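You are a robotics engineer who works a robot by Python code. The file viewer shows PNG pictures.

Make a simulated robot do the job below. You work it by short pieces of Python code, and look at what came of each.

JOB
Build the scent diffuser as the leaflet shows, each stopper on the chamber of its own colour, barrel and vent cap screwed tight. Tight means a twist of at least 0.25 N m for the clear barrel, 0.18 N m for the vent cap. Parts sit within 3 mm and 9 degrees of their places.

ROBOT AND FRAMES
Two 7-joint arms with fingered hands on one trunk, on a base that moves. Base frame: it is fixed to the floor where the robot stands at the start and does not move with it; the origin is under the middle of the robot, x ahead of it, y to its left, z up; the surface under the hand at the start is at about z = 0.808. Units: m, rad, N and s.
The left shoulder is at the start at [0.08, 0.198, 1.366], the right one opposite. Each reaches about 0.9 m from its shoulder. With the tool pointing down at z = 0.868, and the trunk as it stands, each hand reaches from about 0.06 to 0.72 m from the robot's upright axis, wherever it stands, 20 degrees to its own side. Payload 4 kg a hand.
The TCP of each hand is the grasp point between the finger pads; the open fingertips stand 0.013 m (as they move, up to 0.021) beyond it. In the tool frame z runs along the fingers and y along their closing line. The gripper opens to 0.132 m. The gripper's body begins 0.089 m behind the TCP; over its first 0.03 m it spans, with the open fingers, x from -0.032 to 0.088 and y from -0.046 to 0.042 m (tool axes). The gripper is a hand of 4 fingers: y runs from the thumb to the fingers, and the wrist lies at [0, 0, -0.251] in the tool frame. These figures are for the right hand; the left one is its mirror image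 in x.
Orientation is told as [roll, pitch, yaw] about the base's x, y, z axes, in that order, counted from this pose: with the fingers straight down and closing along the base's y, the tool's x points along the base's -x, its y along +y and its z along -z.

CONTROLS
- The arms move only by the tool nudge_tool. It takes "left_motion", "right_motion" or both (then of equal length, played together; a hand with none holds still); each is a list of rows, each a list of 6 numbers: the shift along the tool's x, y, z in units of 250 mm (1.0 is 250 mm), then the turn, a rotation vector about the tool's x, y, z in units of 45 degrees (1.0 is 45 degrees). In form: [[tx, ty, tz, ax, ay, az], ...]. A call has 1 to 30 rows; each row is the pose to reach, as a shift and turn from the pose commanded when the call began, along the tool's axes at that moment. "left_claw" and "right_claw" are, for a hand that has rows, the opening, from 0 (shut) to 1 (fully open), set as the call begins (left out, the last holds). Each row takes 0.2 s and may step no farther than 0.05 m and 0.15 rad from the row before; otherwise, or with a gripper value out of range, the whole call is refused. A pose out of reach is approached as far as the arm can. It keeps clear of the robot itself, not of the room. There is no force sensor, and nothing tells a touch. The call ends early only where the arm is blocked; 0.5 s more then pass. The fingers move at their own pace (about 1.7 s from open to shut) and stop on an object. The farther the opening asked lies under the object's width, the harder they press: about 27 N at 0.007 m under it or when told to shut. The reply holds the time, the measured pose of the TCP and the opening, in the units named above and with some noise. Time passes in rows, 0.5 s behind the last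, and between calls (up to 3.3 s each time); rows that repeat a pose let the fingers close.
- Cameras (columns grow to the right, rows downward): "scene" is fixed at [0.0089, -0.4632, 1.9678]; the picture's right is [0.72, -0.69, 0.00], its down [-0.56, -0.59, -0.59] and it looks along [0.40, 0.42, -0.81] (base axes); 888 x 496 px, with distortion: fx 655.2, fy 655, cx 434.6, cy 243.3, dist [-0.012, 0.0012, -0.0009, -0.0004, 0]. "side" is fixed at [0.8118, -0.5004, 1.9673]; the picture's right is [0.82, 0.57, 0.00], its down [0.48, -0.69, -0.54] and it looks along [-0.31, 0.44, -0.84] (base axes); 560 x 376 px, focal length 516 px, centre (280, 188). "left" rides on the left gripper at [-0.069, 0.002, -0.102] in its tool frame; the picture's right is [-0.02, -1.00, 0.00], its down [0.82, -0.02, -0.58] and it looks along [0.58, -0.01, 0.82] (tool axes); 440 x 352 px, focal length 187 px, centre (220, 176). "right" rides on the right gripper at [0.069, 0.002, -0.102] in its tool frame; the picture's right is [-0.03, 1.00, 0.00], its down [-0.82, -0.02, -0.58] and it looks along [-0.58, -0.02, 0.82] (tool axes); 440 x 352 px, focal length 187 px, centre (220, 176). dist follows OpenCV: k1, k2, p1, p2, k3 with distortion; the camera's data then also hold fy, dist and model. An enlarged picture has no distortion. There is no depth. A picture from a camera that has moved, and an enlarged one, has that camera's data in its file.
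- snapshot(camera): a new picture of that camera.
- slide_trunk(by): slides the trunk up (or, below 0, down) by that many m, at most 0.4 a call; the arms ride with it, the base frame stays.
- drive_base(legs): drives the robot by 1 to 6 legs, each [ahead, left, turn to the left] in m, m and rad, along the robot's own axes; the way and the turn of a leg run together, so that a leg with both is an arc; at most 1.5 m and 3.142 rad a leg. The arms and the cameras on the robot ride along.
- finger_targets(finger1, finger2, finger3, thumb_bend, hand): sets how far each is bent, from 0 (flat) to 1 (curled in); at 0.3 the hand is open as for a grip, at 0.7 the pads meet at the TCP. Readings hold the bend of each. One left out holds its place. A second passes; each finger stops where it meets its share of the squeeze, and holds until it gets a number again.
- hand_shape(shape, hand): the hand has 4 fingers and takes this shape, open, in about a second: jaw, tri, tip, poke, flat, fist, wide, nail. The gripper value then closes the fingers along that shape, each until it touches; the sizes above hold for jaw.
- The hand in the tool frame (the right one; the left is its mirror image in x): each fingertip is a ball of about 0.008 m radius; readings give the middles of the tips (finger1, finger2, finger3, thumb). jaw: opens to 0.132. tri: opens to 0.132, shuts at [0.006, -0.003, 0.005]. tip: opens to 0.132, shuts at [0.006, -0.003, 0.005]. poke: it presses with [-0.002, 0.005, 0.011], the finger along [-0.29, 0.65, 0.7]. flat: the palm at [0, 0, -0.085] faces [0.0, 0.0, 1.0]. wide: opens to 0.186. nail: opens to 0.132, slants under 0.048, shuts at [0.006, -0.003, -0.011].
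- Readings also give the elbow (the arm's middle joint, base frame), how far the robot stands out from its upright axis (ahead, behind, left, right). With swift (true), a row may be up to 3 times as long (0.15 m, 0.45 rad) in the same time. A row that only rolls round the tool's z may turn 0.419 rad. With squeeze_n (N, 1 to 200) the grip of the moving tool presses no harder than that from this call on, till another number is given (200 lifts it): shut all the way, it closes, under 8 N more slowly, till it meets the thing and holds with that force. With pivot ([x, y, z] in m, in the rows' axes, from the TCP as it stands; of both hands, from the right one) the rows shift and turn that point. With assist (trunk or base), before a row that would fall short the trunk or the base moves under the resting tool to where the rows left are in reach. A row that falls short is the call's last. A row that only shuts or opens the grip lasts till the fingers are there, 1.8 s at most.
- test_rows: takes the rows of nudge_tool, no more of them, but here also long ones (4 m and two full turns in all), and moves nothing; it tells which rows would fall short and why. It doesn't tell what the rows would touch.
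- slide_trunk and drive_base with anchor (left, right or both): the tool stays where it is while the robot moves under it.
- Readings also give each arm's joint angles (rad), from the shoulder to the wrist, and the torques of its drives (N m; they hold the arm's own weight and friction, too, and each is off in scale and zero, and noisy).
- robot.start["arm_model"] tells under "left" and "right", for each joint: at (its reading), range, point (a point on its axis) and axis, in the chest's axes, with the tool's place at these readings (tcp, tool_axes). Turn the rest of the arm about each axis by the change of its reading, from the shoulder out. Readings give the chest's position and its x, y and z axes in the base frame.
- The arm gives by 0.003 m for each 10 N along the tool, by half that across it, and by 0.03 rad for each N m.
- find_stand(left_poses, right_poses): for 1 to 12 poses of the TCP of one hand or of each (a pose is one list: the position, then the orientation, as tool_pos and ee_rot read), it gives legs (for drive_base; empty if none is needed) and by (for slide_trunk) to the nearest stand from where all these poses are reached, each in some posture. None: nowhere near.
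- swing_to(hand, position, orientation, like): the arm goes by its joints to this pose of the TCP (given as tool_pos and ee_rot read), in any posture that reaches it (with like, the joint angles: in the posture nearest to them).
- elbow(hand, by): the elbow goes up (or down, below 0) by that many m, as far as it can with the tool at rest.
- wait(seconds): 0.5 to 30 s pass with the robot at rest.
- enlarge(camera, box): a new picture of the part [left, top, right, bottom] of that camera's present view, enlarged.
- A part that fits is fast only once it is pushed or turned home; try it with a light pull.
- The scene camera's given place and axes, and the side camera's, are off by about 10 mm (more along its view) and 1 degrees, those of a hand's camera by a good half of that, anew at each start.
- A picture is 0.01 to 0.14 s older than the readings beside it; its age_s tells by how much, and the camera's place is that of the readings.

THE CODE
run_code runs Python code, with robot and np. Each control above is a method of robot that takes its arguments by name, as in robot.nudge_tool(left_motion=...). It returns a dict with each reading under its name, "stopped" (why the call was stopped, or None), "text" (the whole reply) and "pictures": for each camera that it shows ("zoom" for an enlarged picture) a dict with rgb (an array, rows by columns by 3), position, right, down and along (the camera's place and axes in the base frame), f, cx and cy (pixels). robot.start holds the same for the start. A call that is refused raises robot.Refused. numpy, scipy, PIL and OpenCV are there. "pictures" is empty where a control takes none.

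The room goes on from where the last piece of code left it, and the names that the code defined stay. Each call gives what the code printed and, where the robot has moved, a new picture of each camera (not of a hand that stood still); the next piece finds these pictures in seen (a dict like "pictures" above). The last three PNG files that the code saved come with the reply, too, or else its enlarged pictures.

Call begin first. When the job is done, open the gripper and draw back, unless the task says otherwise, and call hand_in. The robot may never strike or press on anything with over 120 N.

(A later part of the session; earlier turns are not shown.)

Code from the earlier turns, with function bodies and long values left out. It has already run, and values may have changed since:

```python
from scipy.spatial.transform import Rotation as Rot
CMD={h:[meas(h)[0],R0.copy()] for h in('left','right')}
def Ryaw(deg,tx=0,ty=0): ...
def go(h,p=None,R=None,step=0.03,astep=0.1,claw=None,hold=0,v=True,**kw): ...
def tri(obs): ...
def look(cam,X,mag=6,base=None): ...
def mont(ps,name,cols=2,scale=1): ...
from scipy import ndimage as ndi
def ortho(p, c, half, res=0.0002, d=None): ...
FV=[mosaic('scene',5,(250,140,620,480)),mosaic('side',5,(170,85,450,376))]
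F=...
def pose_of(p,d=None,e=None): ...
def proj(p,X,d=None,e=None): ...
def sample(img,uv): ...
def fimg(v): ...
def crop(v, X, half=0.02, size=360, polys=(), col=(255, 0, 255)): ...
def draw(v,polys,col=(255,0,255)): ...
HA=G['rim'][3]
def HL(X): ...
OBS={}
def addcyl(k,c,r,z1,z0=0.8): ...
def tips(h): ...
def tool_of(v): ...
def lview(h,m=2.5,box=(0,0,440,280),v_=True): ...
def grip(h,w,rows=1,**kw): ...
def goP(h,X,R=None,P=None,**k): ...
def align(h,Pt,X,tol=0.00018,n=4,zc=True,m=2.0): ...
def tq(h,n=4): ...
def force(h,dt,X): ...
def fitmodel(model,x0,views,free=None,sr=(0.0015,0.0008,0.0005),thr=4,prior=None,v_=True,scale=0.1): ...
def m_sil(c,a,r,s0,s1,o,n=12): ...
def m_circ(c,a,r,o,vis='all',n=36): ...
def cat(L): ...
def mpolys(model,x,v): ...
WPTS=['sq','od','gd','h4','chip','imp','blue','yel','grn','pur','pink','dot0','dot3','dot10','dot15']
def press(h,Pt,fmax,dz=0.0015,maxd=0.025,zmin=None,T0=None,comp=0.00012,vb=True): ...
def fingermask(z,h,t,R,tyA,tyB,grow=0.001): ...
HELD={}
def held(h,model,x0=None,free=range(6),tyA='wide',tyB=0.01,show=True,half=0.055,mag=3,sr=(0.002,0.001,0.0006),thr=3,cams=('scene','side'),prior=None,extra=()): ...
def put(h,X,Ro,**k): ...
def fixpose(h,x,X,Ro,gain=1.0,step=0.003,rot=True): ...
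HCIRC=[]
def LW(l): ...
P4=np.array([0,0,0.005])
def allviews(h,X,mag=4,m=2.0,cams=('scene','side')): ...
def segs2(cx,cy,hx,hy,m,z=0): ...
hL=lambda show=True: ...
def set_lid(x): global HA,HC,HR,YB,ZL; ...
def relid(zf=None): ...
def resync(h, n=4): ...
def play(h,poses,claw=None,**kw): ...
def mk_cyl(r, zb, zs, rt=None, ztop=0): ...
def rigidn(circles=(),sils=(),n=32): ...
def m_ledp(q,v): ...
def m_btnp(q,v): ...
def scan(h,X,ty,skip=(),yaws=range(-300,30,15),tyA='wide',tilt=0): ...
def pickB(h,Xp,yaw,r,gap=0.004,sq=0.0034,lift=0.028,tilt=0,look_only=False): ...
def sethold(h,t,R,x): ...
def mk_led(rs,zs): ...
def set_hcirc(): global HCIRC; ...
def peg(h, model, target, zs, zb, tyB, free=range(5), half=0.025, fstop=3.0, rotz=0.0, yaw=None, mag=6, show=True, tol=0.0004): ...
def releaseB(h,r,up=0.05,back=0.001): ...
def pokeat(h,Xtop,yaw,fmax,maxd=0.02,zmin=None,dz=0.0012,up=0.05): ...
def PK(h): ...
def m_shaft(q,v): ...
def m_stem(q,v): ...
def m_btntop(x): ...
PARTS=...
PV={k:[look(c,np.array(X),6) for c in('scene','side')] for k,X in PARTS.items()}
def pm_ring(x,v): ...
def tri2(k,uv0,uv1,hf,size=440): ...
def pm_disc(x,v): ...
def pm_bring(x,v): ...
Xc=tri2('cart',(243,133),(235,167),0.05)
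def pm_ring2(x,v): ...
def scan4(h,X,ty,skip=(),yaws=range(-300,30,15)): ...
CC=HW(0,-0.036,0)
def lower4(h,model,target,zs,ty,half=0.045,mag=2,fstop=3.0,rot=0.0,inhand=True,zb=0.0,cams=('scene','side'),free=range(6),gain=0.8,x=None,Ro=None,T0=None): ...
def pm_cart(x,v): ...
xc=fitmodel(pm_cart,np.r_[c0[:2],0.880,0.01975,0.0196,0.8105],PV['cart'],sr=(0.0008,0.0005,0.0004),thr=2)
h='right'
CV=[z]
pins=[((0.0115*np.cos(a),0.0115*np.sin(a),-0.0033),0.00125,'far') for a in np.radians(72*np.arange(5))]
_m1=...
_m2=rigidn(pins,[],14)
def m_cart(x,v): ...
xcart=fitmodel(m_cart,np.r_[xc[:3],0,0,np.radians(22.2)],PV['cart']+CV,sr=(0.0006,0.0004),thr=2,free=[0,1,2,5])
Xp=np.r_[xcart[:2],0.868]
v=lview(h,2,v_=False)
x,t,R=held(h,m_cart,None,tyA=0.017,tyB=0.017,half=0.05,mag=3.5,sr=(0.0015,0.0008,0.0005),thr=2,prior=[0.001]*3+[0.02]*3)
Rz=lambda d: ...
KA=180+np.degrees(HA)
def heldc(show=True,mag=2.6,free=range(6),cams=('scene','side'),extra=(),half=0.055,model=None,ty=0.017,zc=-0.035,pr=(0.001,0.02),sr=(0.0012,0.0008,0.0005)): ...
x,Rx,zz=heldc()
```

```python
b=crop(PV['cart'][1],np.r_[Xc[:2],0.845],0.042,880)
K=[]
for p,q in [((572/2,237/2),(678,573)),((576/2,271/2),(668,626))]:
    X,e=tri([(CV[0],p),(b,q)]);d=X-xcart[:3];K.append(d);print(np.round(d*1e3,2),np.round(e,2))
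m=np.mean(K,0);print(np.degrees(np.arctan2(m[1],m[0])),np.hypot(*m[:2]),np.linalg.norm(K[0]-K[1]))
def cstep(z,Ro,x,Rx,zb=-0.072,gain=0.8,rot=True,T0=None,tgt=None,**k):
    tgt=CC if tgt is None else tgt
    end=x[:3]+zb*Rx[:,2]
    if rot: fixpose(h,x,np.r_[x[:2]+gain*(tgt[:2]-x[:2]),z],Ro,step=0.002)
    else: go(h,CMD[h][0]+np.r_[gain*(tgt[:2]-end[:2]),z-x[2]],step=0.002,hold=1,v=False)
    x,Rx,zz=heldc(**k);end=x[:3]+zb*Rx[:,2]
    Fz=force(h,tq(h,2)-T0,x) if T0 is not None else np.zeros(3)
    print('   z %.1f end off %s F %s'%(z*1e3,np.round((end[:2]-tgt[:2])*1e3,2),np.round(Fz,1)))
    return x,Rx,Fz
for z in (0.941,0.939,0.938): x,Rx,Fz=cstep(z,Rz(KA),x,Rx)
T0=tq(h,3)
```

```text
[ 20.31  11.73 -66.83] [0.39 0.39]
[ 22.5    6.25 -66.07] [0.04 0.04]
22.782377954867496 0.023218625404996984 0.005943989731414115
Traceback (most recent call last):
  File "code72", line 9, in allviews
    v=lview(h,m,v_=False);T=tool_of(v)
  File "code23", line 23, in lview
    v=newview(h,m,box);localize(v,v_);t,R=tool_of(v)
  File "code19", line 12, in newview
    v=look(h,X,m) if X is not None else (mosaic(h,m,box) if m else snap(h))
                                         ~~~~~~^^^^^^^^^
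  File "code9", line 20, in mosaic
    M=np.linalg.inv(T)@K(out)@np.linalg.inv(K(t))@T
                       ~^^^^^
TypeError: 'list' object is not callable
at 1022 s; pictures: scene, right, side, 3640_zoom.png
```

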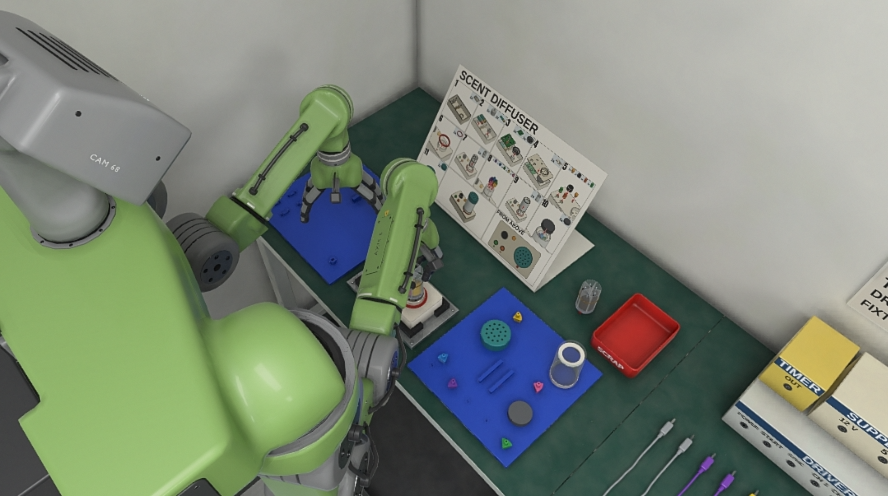

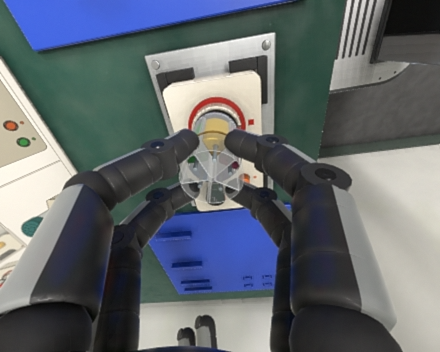

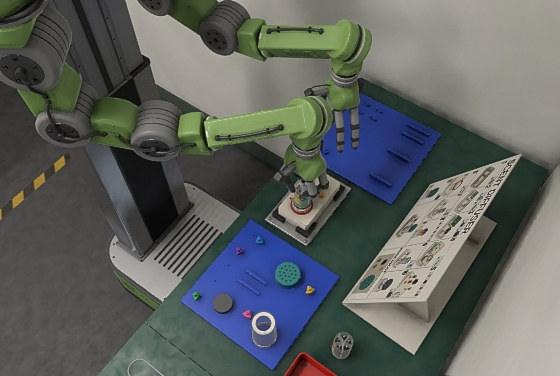

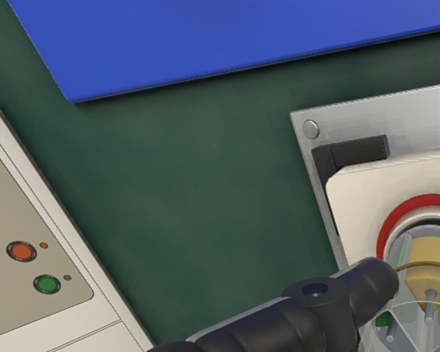

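```python
def K(p): return np.array([[p['f'],0,p['cx']],[0,p.get('fy',p['f']),p['cy']],[0,0,1.]])
x,Rx,zz=heldc(show=False)
for z_ in (0.940,0.9385,0.9375): x,Rx,Fz=cstep(z_,Rz(KA-0.3),x,Rx)
T0=tq(h,3)
```

```text
held [  0.9  -36.34 940.38] lean [0.04 0.5 ] yaw 179.13 | in hand [-0.55  0.67 -8.49] d [-0.23  0.17  0.03] lag [ 2.15 -1.32 -0.14]
held [ -0.77 -36.26 940.2 ] lean [ 0.02 -0.18] yaw 179.33 | in hand [-0.42  0.68 -8.36] d [ 0.04 -0.13  0.22] lag [ 1.2  -1.35  0.18]
   z 940.0 end off [-0.81 -0.02] F [0. 0. 0.]
held [ -0.39 -35.24 938.47] lean [-0.14  0.21] yaw 178.99 | in hand [-0.35  0.7  -8.53] d [-0.    0.01  0.38] lag [ 1.03 -0.5  -0.02]
   z 938.5 end off [-0.2  0.5] F [0. 0. 0.]
held [  0.42 -36.29 937.44] lean [ 0.19 -0.13] yaw 178.34 | in hand [-0.29  0.8  -8.65] d [ 0.14 -0.14 -0.32] lag [ 1.58 -0.91 -0.21]
   z 937.5 end off [ 0.18 -0.14] F [0. 0. 0.]
at 1026 s; pictures: scene, right, side, a.png
```

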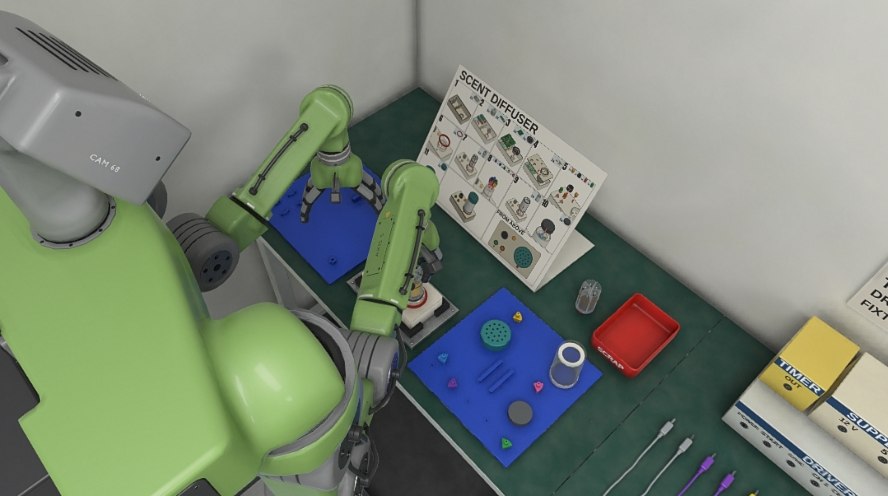

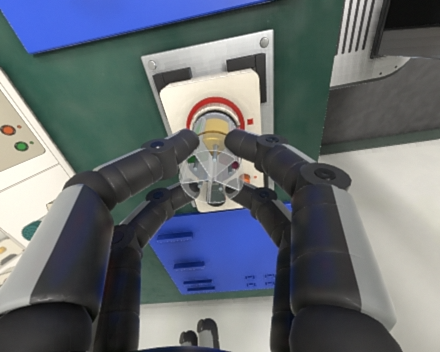

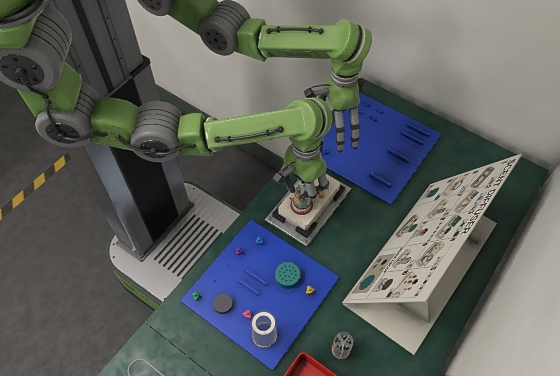

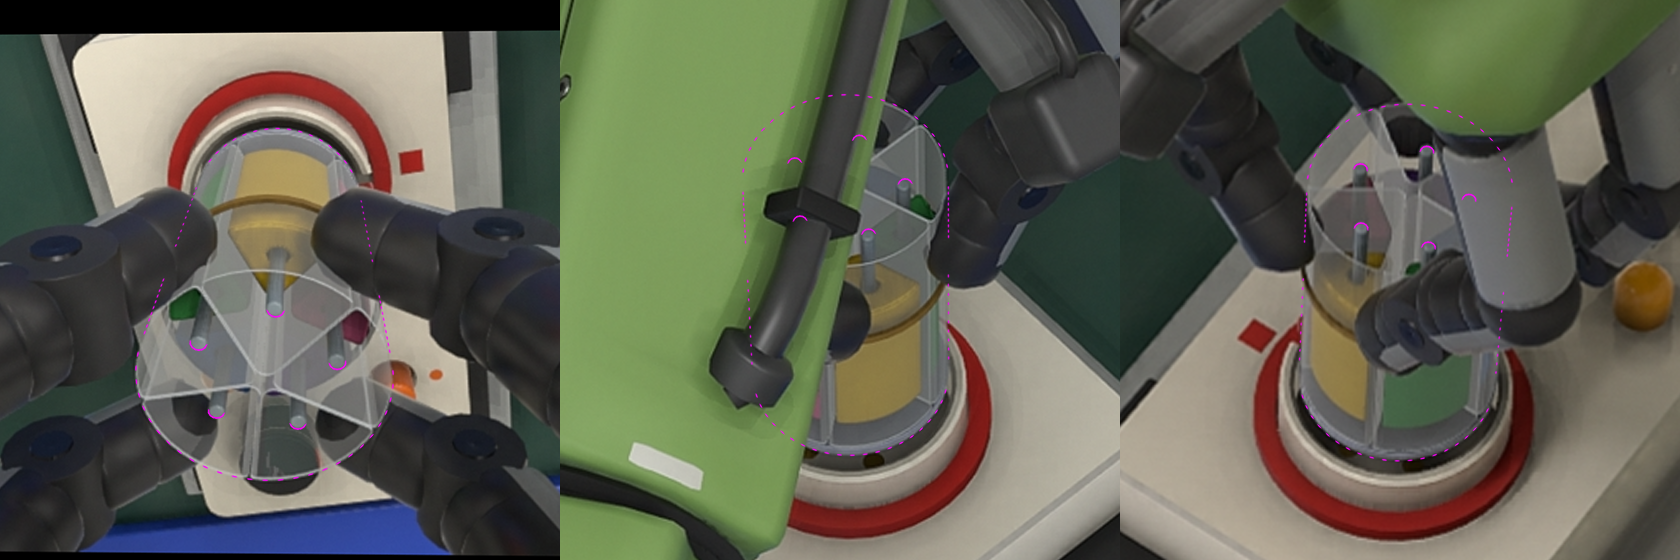

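```python
_m3=rigidn([((0,0,0),0.01975,'far')],[((0,0),0.0197,-0.056,-0.034),((0,0),0.01975,-0.02,-0.003)],48)
def m_cart2(x,v):
    A,B=_m3(x,v),_m2(x,v);return tuple(np.concatenate([p,q]) for p,q in zip(A,B))
for z_ in (0.935,0.9328,0.9305,0.928,0.926,0.924,0.9228):
    x,Rx,Fz=cstep(z_,None,x,Rx,gain=0.4,rot=False,T0=T0,model=m_cart2,pr=(0.0006,0.008))
    if Fz[2]<-2.5 or x[2]>z_+0.0012: print('stop');break
```

```text
held [  0.35 -36.   934.62] lean [-0.17 -0.  ] yaw 178.11 | in hand [-0.46  0.8  -8.13] d [-0.14 -0.28 -0.23] lag [ 1.58 -0.84 -0.07]
   z 935.0 end off [ 0.57 -0.  ] F [-0. -0. -0.]
held [ -0.   -36.66 933.09] lean [-0.3  -0.48] yaw 178.28 | in hand [-0.39  0.81 -8.1 ] d [ 0.56 -0.12  0.2 ] lag [ 1.46 -1.45  0.24]
   z 932.8 end off [ 0.37 -0.06] F [ 0.1  0.  -0.1]
held [ -0.07 -35.89 930.8 ] lean [-0.01 -0.43] yaw 178.35 | in hand [-0.41  0.76 -8.29] d [-0.13  0.25  0.05] lag [ 1.49 -0.69  0.36]
   z 930.5 end off [-0.06  0.65] F [-0.  -0.2  0.1]
held [ -0.28 -36.44 927.47] lean [-0.24 -0.49] yaw 178.21 | in hand [-0.44  0.77 -8.08] d [ 0.09 -0.15 -0.09] lag [ 1.26 -1.02  0.05]
   z 928.0 end off [0.02 0.17] F [-0.  -0.2  0.1]
held [  0.17 -36.37 925.68] lean [-0.04 -0.38] yaw 178.04 | in hand [-0.54  0.81 -7.96] d [-0.1   0.11 -0.25] lag [ 1.73 -0.98 -0.16]
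   z 926.0 end off [0.21 0.12] F [0.1 0.  0.1]
held [ -0.56 -36.03 923.79] lean [-0.54 -0.53] yaw 178.05 | in hand [-0.65  0.76 -7.94] d [ 0.11 -0.47  0.02] lag [ 1.03 -0.69 -0.35]
   z 924.0 end off [0.12 0.64] F [-0.2 -0.4  0.4]
held [ -0.37 -36.18 923.03] lean [-0.6   0.25] yaw 177.98 | in hand [-0.63  0.87 -7.89] d [-0.77 -0.06 -0.09] lag [ 1.38 -0.58 -0.08]
   z 922.8 end off [ 0.38 -0.49] F [-0.  -0.2  0. ]
at 1036 s; pictures: scene, right, side, a.png
```

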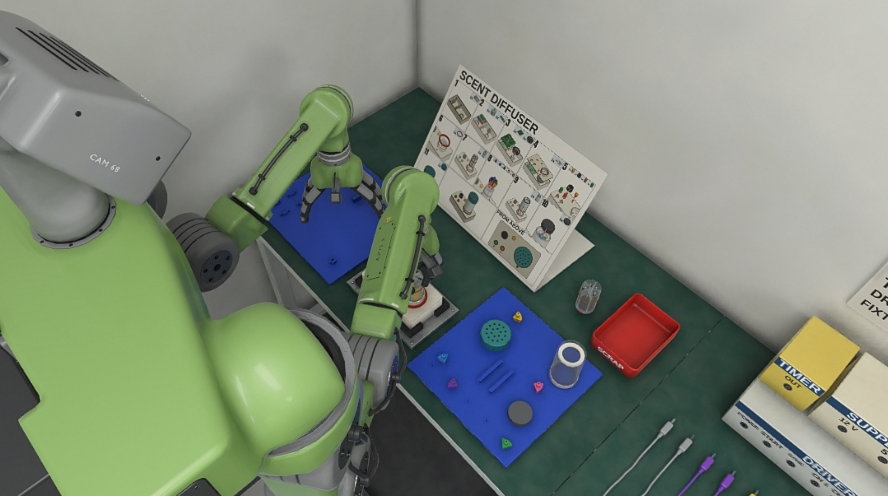

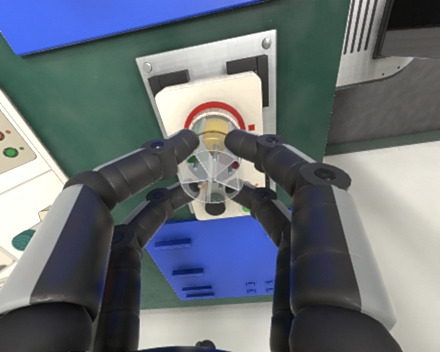

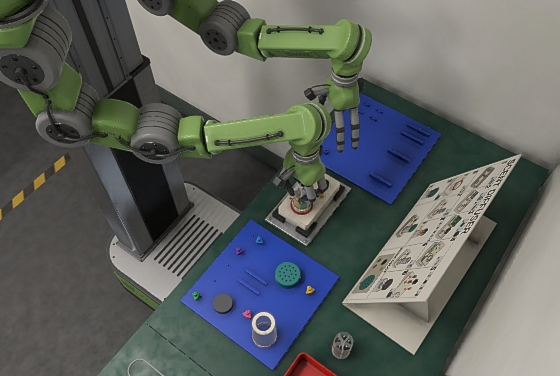

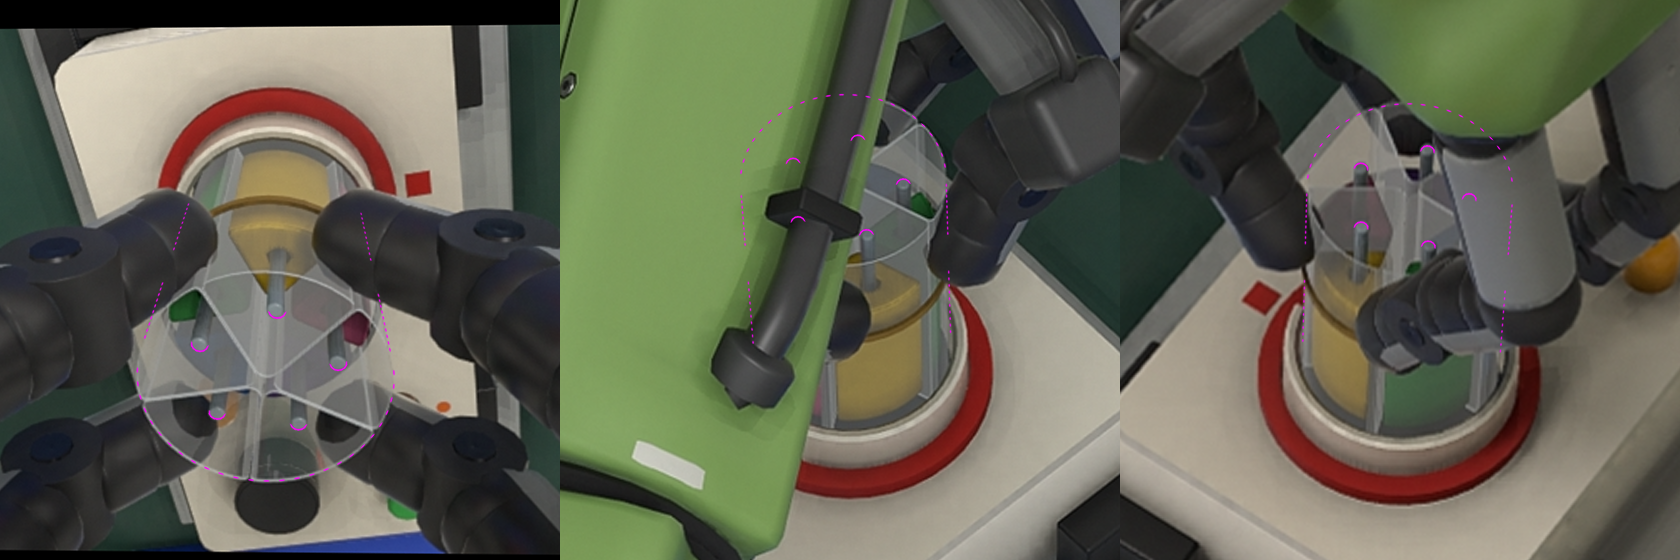

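```python
c0=press(h,P4,7,dz=0.001,maxd=0.008,T0=T0)
x,Rx,zz=heldc(model=m_cart2,pr=(0.002,0.008),sr=(0.002,0.001,0.0005))
```

```text
cmd/meas/fk z:F  909.2/911.8/911.0:(-0,-0,-0.1) 908.2/908.6/909.9:(0,-0,-2.0) 907.2/908.3/910.3:(0,-0,-3.0) 906.2/908.3/910.4:(0,0,-3.3) 905.2/908.2/909.7:(1,1,-4.9) 904.2/908.0/908.1:(0,0,-6.0) 903.2/907.8/908.8:(1,1,-8.1)
held [  0.14 -37.24 919.31] lean [-0.77 -0.18] yaw 177.68 | in hand [ 0.05  0.7  -6.59] d [ 0.37 -0.09 -0.27] lag [ 1.83 -0.94  4.5 ]
at 1046 s; pictures: scene, side, a.png
```

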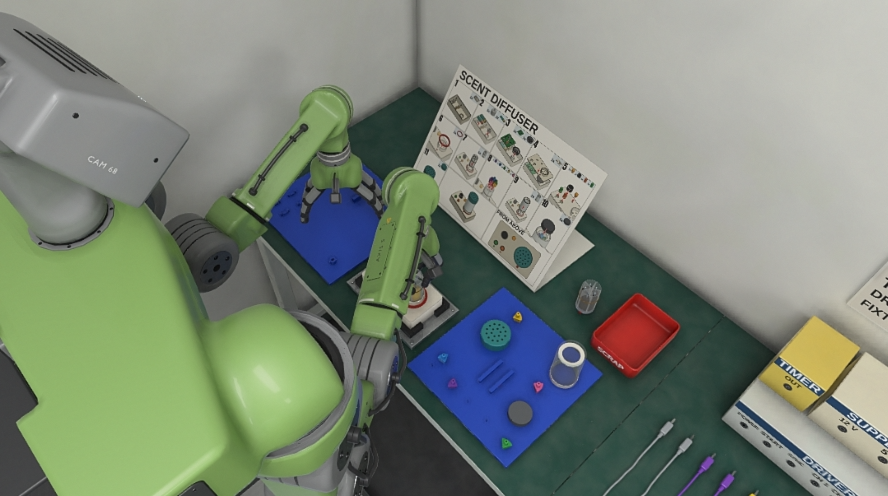

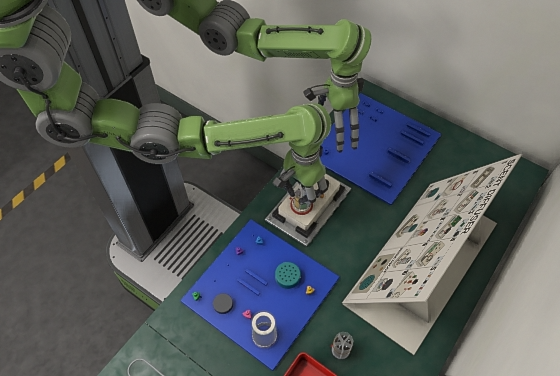

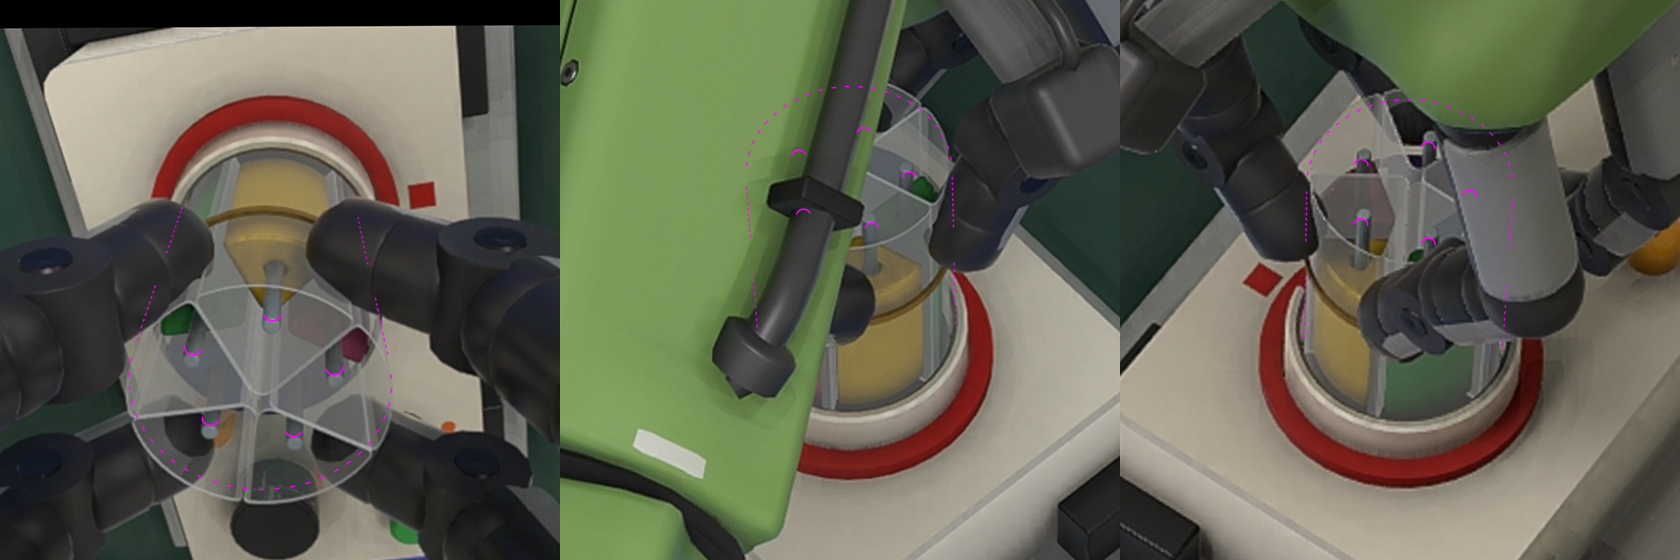

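```python
go(h,CMD[h][0]+[0,0,0.003],step=0.001,hold=1,v=False)
grip(h,0.042,rows=5)
go(h,CMD[h][0]+[0,0,0.05],step=0.006,hold=1,v=False)
v,(t,R),zz=allviews(h,np.r_[CC[:2],0.90],3.5,cams=())
go(h,[0.42,-0.30,1.02],Ryaw(45),v=False);go(h,[0.33,-0.50,1.0],v=False)
relid()
zf=[look(c,np.r_[CC[:2],0.89],6) for c in('scene','side')]
xk=fitmodel(m_cart2,np.r_[CC[:2],0.9228,0,0,np.radians(178)],zz+zf,sr=(0.0015,0.0008,0.0004),thr=2)
Rk=Rot.from_rotvec(xk[3:6]).as_matrix();print(np.round(HL(xk)*1e3,2),np.degrees(Rk[:2,2]),np.degrees(np.arctan2(Rk[1,0],Rk[0,0])))
mont([draw(crop(z,np.r_[CC[:2],0.89],0.048,620),mpolys(m_cart2,xk,z)) for z in zz+zf],'a.png',3)
```

```text
tips [[17.8, 28.8, 4.7], [-17.8, 30.3, 4.6], [-18.3, -29.2, 5.2], [19.1, -28.8, 6.0]] w 0.0418
lid [469.29 108.59 850.77] [ 0.07  0.11 -0.94]
fit [ 468.49   72.15  922.1   -15.5    -1.51 3105.17] n [87, 85, 89] inl 0.51
[ -0.21 -36.45 922.1 ] [-0.5728 -0.0452] 177.91489405007303
at 1057 s; pictures: scene, right, side, a.png
```

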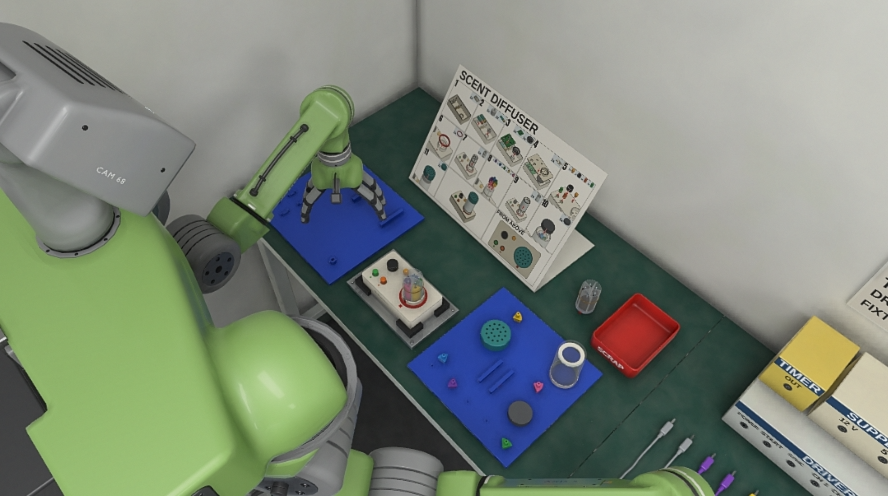

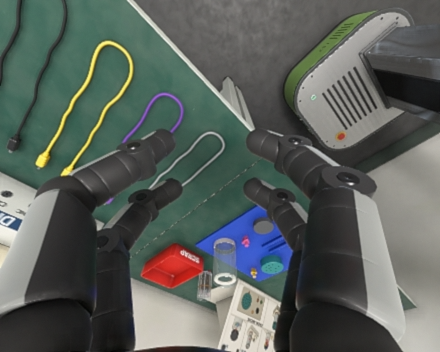

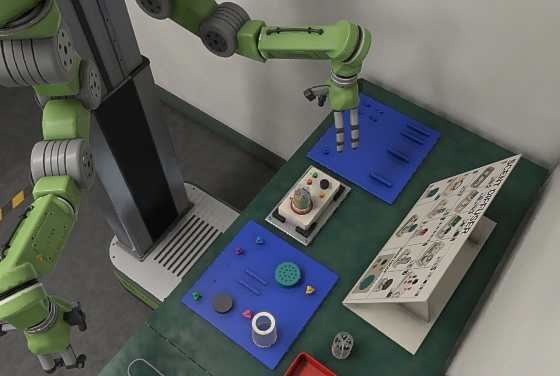

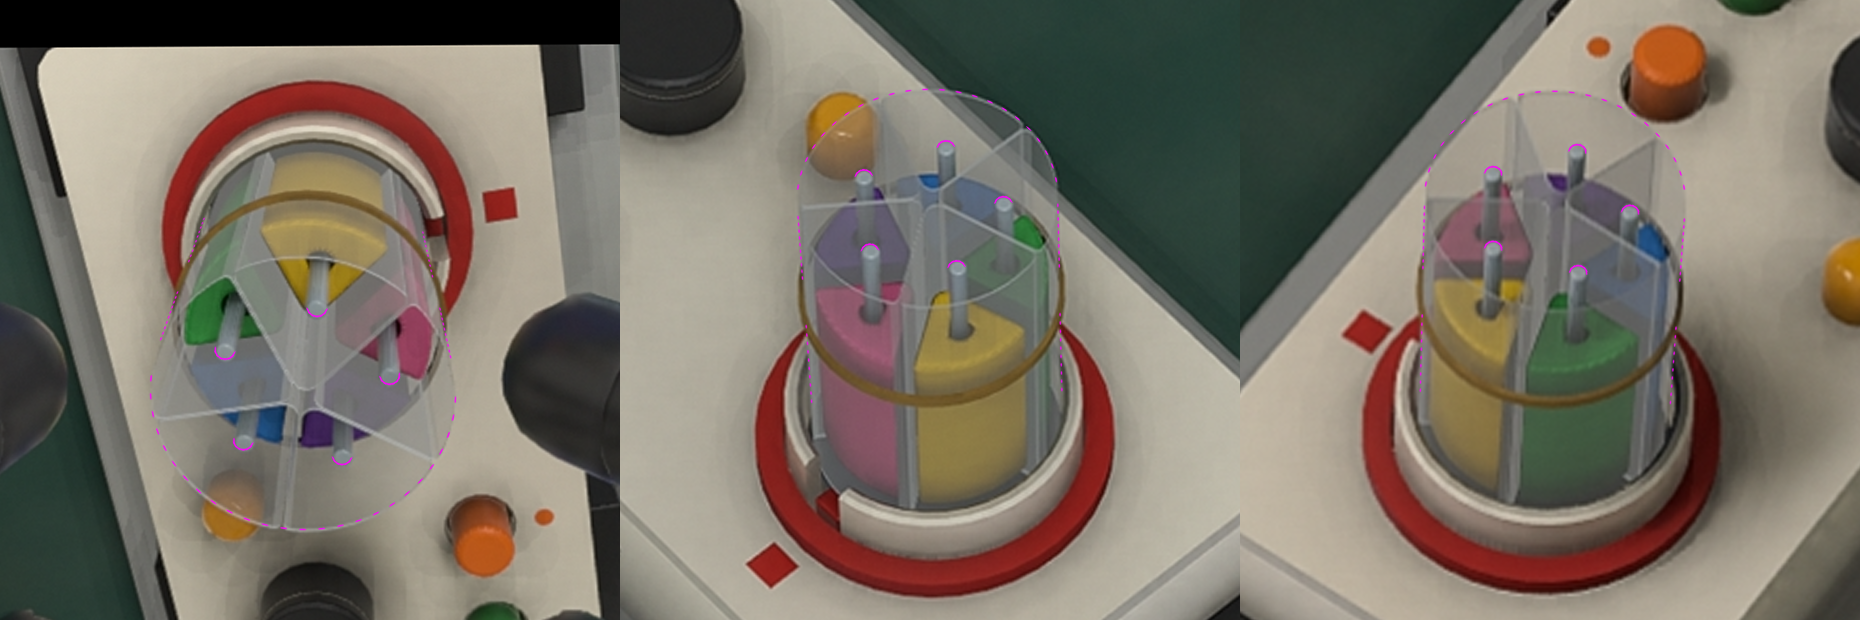

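```python
addcyl('cartin',xk[:2],0.0205,0.9225)
PADS_VISIBLE=False;set_hcirc();print(HCIRC,WPTS)
names=['blue','yel','grn','pur','pink']
def vv(k,i): return crop(PV[k][i],np.array(PARTS[k]),0.02,340)
obs={'blue':[((65,147),(110,180)),((235,96),(263,210)),((182,222),(115,200))]}
# flange-top corners, pink
ims=[]
for k in ['pur','grn','pink']:
    for z_ in (0.820,0.822,0.824):
        o=[ortho(PV[k][i],np.r_[F[k][:2],z_],0.016,0.0001).astype(float) for i in(0,1)]
        g=[np.linalg.norm(np.stack([ndi.gaussian_gradient_magnitude(q[...,c],1.5) for c in range(3)],-1),axis=2) for q in o]
        ims.append(np.clip(np.stack([g[0],g[1],g[1]],-1)*45,0,255))
mont(ims,'a.png',3)
mont([crop(PV[k][i],np.array(PARTS[k]),0.018,600) for k in ['pur','yel'] for i in(0,1)],'b.png',2)
```

```text
[((-0.035, 0.057, np.float64(0.8507653904002459)), 0.00183), ((-0.035, 0.031, np.float64(0.8507653904002459)), 0.00183)] ['blue', 'yel', 'grn', 'pur', 'pink', 'dot0', 'dot3', 'dot10', 'dot15']
at 1057 s; pictures: a.png, b.png
```

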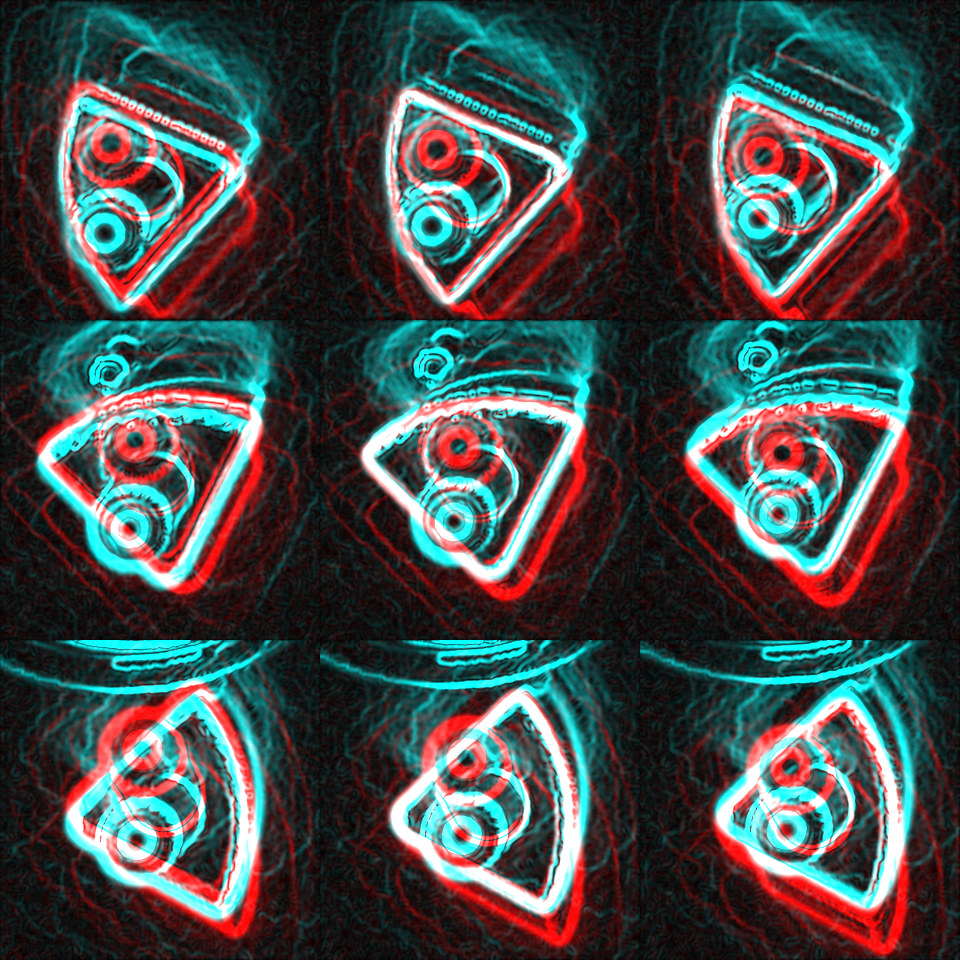

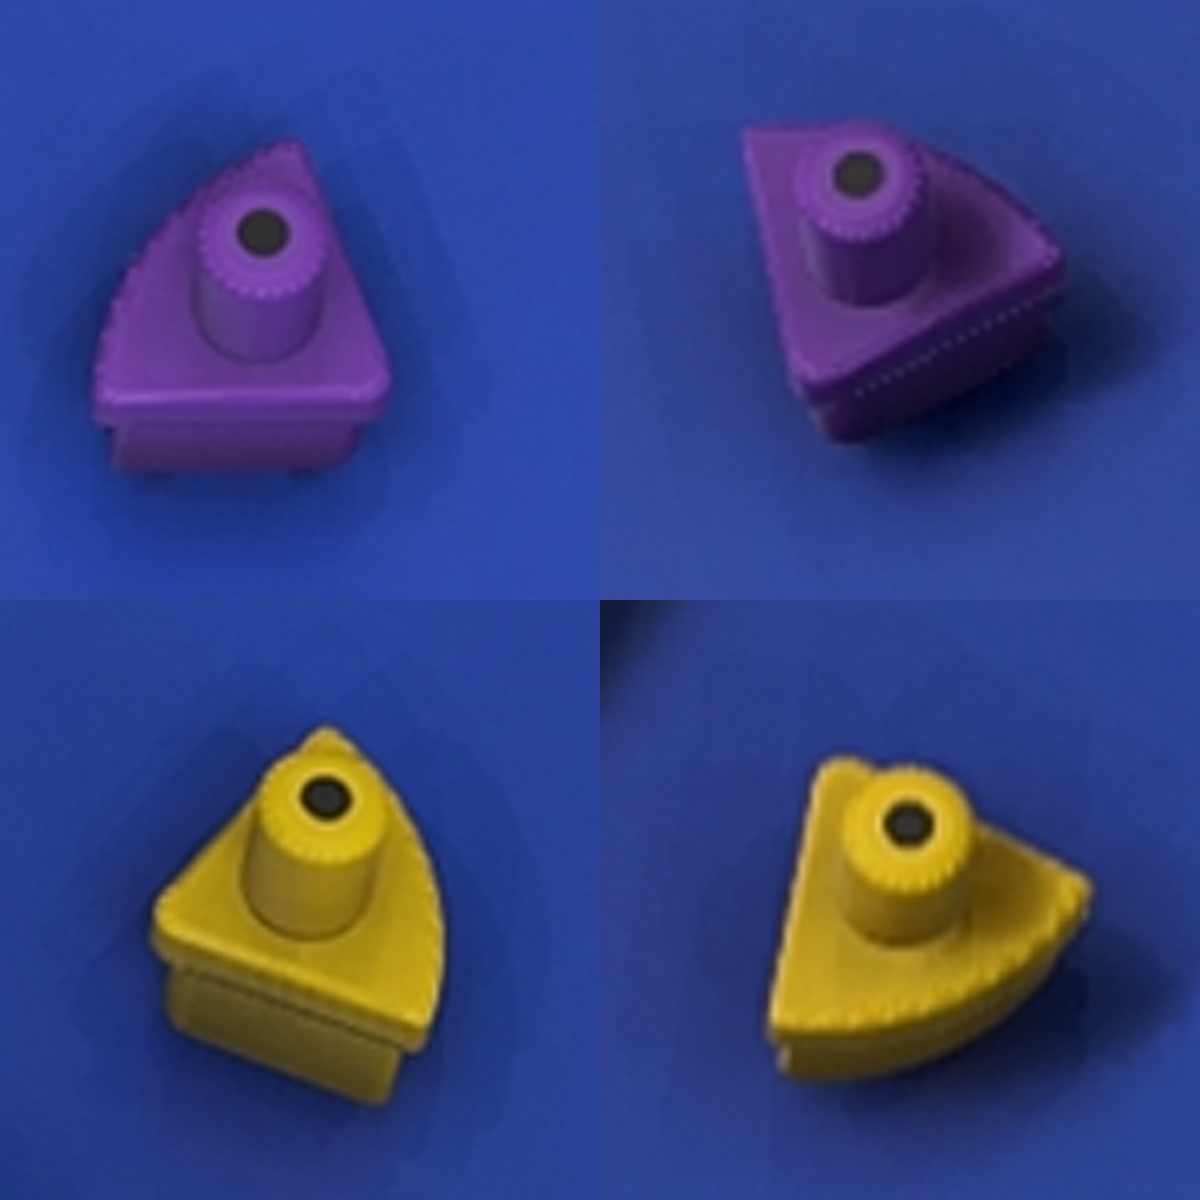

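```python
def wedge_pts(d,g,Ro,n=10):
    # outline of a 72 deg wedge in the stopper's frame: points, outward normals, tangents
    P=[];N=[];T=[];a=np.radians(36)
    for sg in(1,-1):
        u=np.array([np.cos(a),sg*np.sin(a),0]);nn=np.array([-np.sin(a),sg*np.cos(a),0])
        s=np.linspace(g/np.tan(a)+0.003,Ro-0.002,n)
        P+=[np.array([-d,0,0])+si*u-g*nn for si in s];N+=[nn]*n;T+=[u]*n
    am=a-(g+0.0015)/Ro
    for th in np.linspace(-am,am,n+2):
        nn=np.array([np.cos(th),np.sin(th),0]);P.append(np.array([-d,0,0])+Ro*nn);N.append(nn);T.append(np.array([-nn[1],nn[0],0]))
    return np.array(P),np.array(N),np.array(T)
def stop_model(sh,plug=True):
    d,g,Ro,zt,gp,Rp_,zb,rk,rh=sh
    Wf=wedge_pts(d,g,Ro);Wp=wedge_pts(d,gp,Rp_)
    def model(x,v):
        o,_=pose_of(v);R=Rot.from_rotvec(x[3:6]).as_matrix();t=x[:3];a=R[:,2];ol=R.T@(o-t)
        L=m_circ(t,a,rh,o,'all',16)+m_sil(t,a,rk,-0.008,-0.002,o,6)
        for (P,N,T),z,near in [(Wf,zt,False)]+([(Wp,zb,True)] if plug else []):
            P=P+[0,0,z];e=ol-P;e/=np.linalg.norm(e,axis=1)[:,None];f=(N*e).sum(1)
            m=f>0.2 if near else f<-0.02
            if not near:
                for s in np.linspace(0,0.016,9):
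                    Q=P+s*e;m&=~((np.hypot(Q[:,0],Q[:,1])<rk+0.0007)&(Q[:,2]<0.0005))
            Nn=np.cross(T,e);Nn/=np.linalg.norm(Nn,axis=1)[:,None]
            L.append((t+P@R.T,Nn@R.T,T@R.T,m))
        return cat(L)
    return model
SH=np.array([0.0115,0.0004,0.0196,-0.0108,0.0016,0.0183,-0.0245,0.004,0.00155])
def heading(k):
    best=[]
    col=sample(fimg(PV[k][0]),proj(PV[k][0],(F[k]+[0.003,0,0])[None]))[0]
    for a in range(0,360,3):
        x=np.r_[F[k],0,0,np.radians(a)];sc=0
        for v in PV[k]:
            P,N,T,m=stop_model(SH,False)(x,v);P=P[28:][m[28:]];N=N[28:][m[28:]]
            sc+=np.linalg.norm(sample(fimg(v),proj(v,P+0.0005*N))-sample(fimg(v),proj(v,P-0.0005*N)),axis=1).mean()
        best.append((sc,a))
    return max(best)
XS={}
for k in names:
    sc,a=heading(k);XS[k]=fitmodel(stop_model(SH),np.r_[F[k],0,0,np.radians(a)],PV[k],free=[0,1,2,5],sr=(0.001,0.0006),thr=2);print(k,round(sc),a,np.degrees(XS[k][5]))
mont([draw(crop(PV[k][i],np.array(PARTS[k]),0.018,370),mpolys(stop_model(SH),XS[k],PV[k][i])) for i in(0,1) for k in names],'a.png',5)
```

```text
fit [ 428.76  -59.24  833.49    0.      0.   1477.31] n [33, 34] inl 0.36
blue 27 75 84.64378631587336
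fit [ 602.5   -93.17  832.88    0.      0.   5763.53] n [46, 40] inl 0.65
yel 162 330 330.2262031424485
fit [ 393.37 -255.7   832.72    0.      0.    193.53] n [43, 32] inl 0.55
grn 56 12 11.088525756759656
fit [ 408.31 -109.09  833.42    0.      0.   1391.45] n [33, 45] inl 0.35
pur 30 78 79.72398210784117
fit [ 519.12 -221.54  833.79    0.      0.   4862.71] n [33, 33] inl 0.47
pink 69 276 278.6127192912372
at 1057 s; pictures: a.png
```

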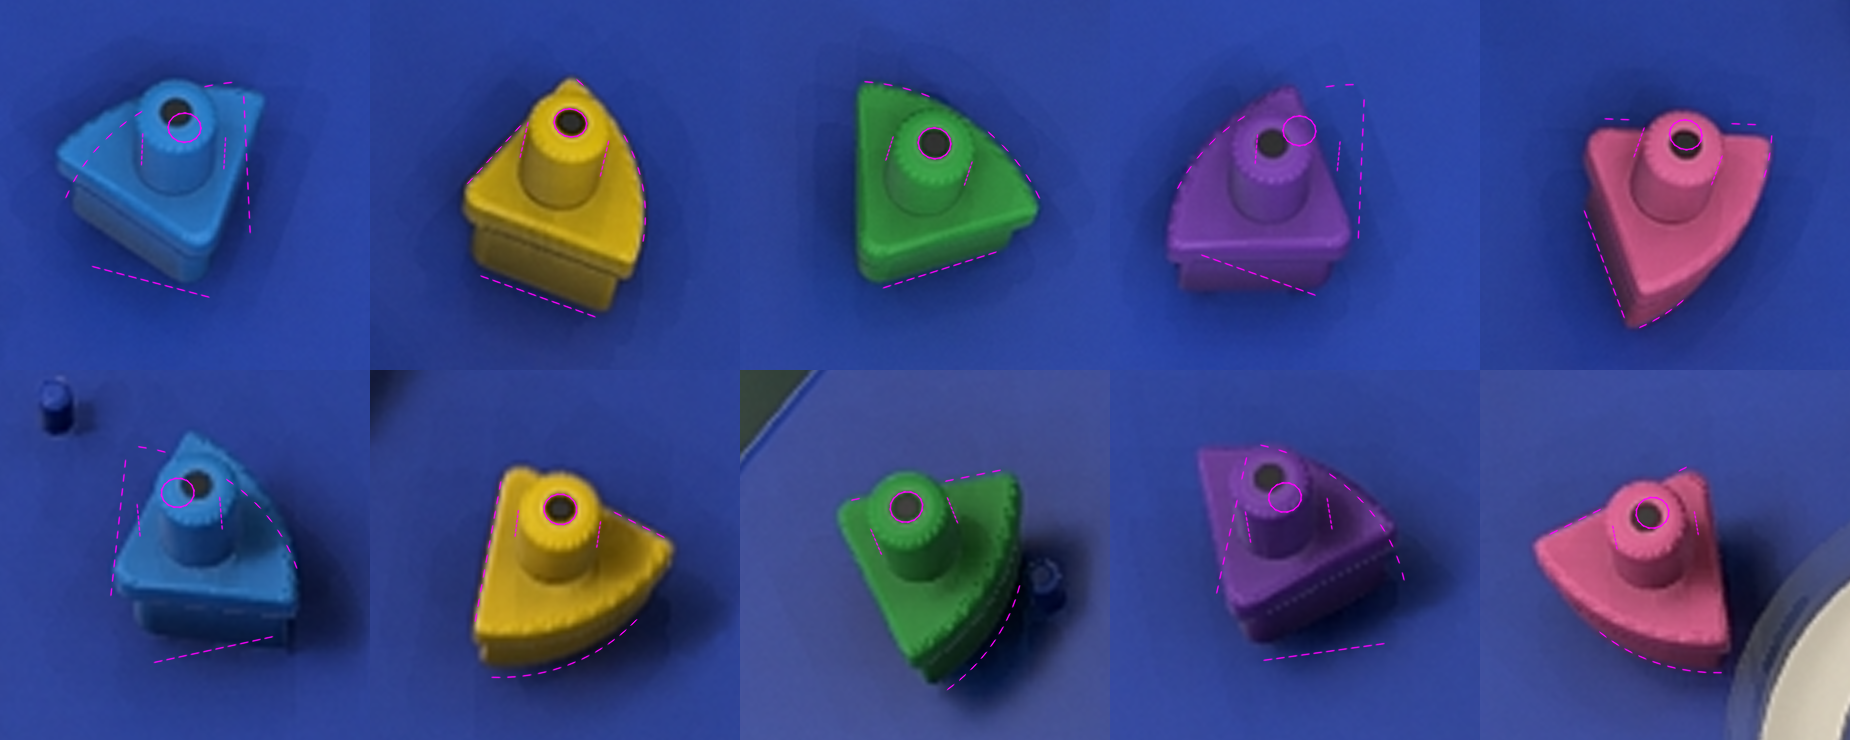

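```python
PV2={k:[look(c,np.array(PARTS[k]),6) for c in('scene','side')] for k in names}
mont([draw(crop(vw,np.array(PARTS[k]),0.018,340),[[F[k]]]) for vs in (lambda k:FV[0],lambda k:PV[k][0],lambda k:PV2[k][0]) for k in names for vw in [vs(k)]],'a.png',5)
```

```text
at 1057 s; pictures: a.png
```

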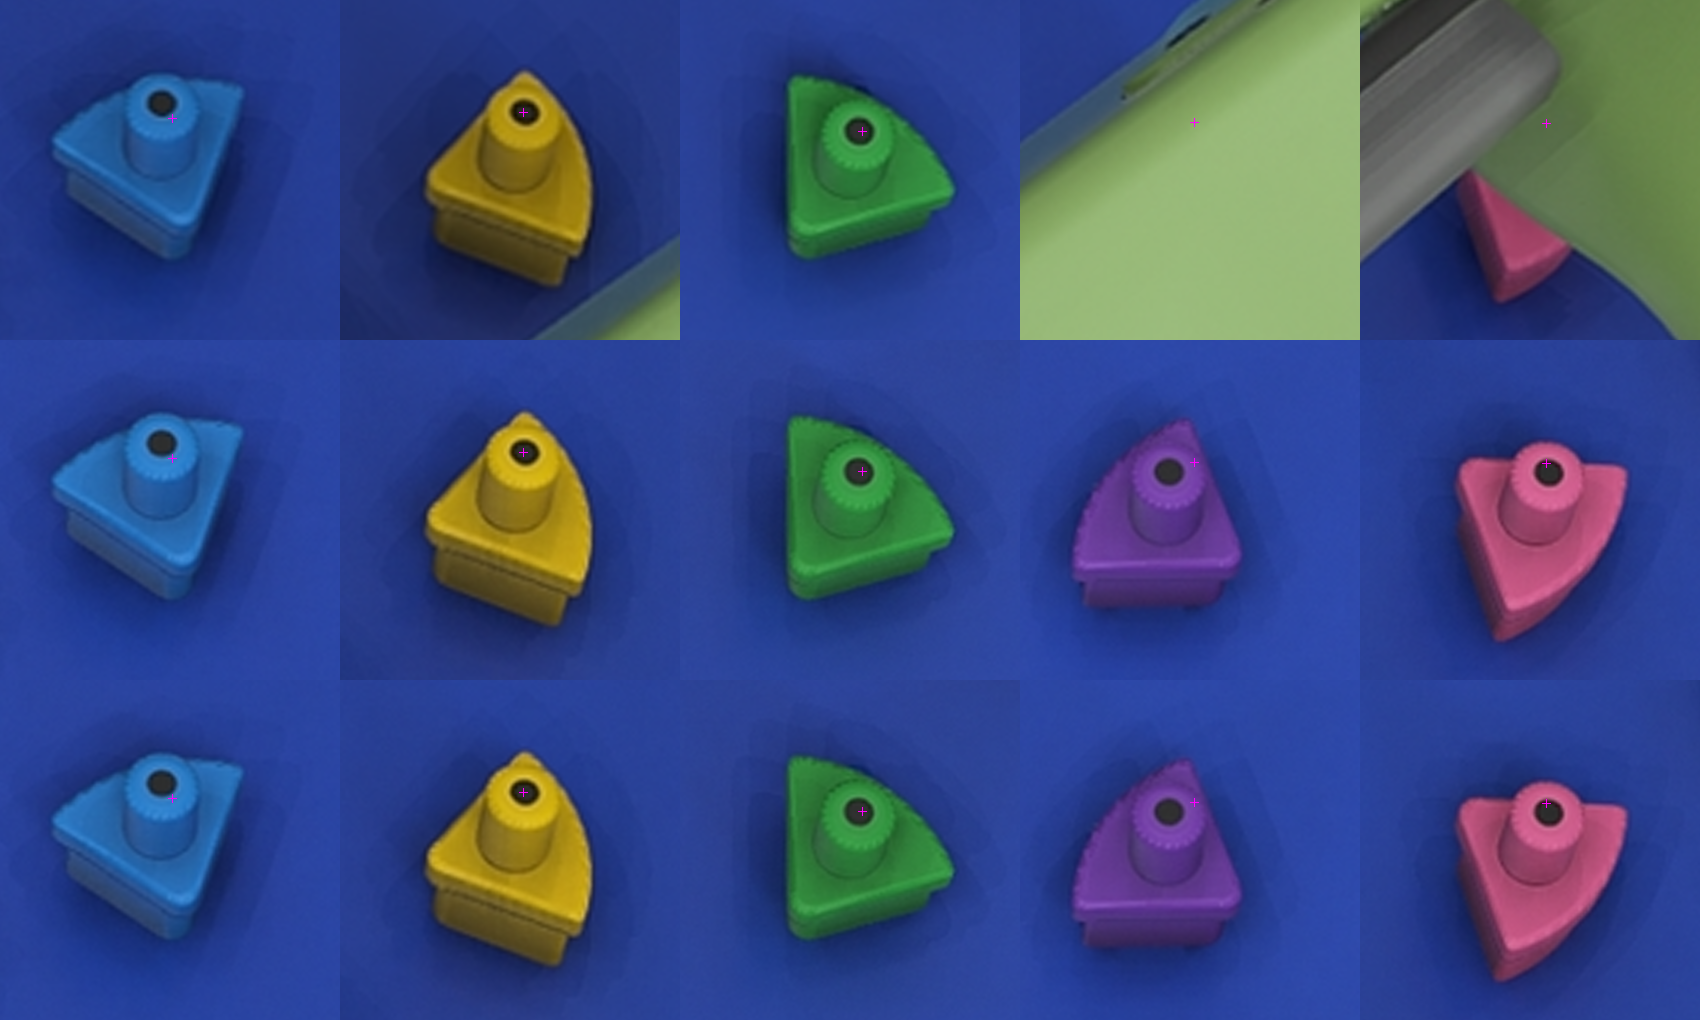

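```python
def hole(v,X):
    c=crop(v,X,0.007,140);g=c['rgb'].astype(float);sat=g.max(2)-g.min(2);mk=(sat<28)&(g.max(2)<100)
    lab,n=ndi.label(mk);i=1+np.argmax(ndi.sum(mk,lab,range(1,n+1)));yy,xx=ndi.center_of_mass(lab==i);return c,(xx+.5,yy+.5)
FH={}
for k in names:
    FH[k],e=tri([hole(v,F[k]) for v in PV2[k]]);print(k,np.round(FH[k]*1e3,2),np.round(e,2))
def heading(k):
    best=[];md=stop_model(SH,False)
    for a in range(0,360,2):
        x=np.r_[FH[k],0,0,np.radians(a)];sc=0
        for v in PV2[k]:
            P,N,T,m=md(x,v);P=P[28:][m[28:]];N=N[28:][m[28:]]
            sc+=np.linalg.norm(sample(fimg(v),proj(v,P+0.0005*N))-sample(fimg(v),proj(v,P-0.0005*N)),axis=1).mean()
        best.append((sc,a))
    return max(best)
SH[6]=-0.0225
for k in names:
    sc,a=heading(k);XS[k]=fitmodel(stop_model(SH,False),np.r_[FH[k],0,0,np.radians(a)],PV2[k],free=[0,1,2,5],sr=(0.0007,0.0005),thr=2);print(k,round(sc),a,np.degrees(XS[k][5]))
mont([draw(crop(PV2[k][i],np.array(PARTS[k]),0.018,370),mpolys(stop_model(SH),XS[k],PV2[k][i])) for i in(0,1) for k in names],'a.png',5)
```

```text
blue [429.55 -57.25 832.77] [0.02 0.02]
yel [602.52 -93.19 833.04] [0.03 0.03]
grn [ 393.36 -255.74  832.73] [0.02 0.02]
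pur [ 405.63 -108.12  832.89] [0.02 0.02]
pink [ 518.68 -222.08  833.04] [0.01 0.01]
fit [ 429.45  -57.42  832.93    0.      0.   1192.  ] n [31, 40] inl 0.59
blue 47 68 68.29654092462626
fit [ 602.51  -93.15  832.85    0.      0.   5759.16] n [41, 35] inl 0.64
yel 161 330 329.97556327576683
fit [ 393.34 -255.67  832.63    0.      0.    133.61] n [31, 31] inl 0.66
grn 66 10 7.65510005463326
fit [ 405.65 -108.17  832.86    0.      0.   1709.07] n [41, 29] inl 0.57
pur 35 102 97.92255889079605
fit [ 518.66 -222.07  832.94    0.      0.   4853.81] n [31, 30] inl 0.72
pink 100 278 278.1028904417841
at 1057 s; pictures: a.png
```

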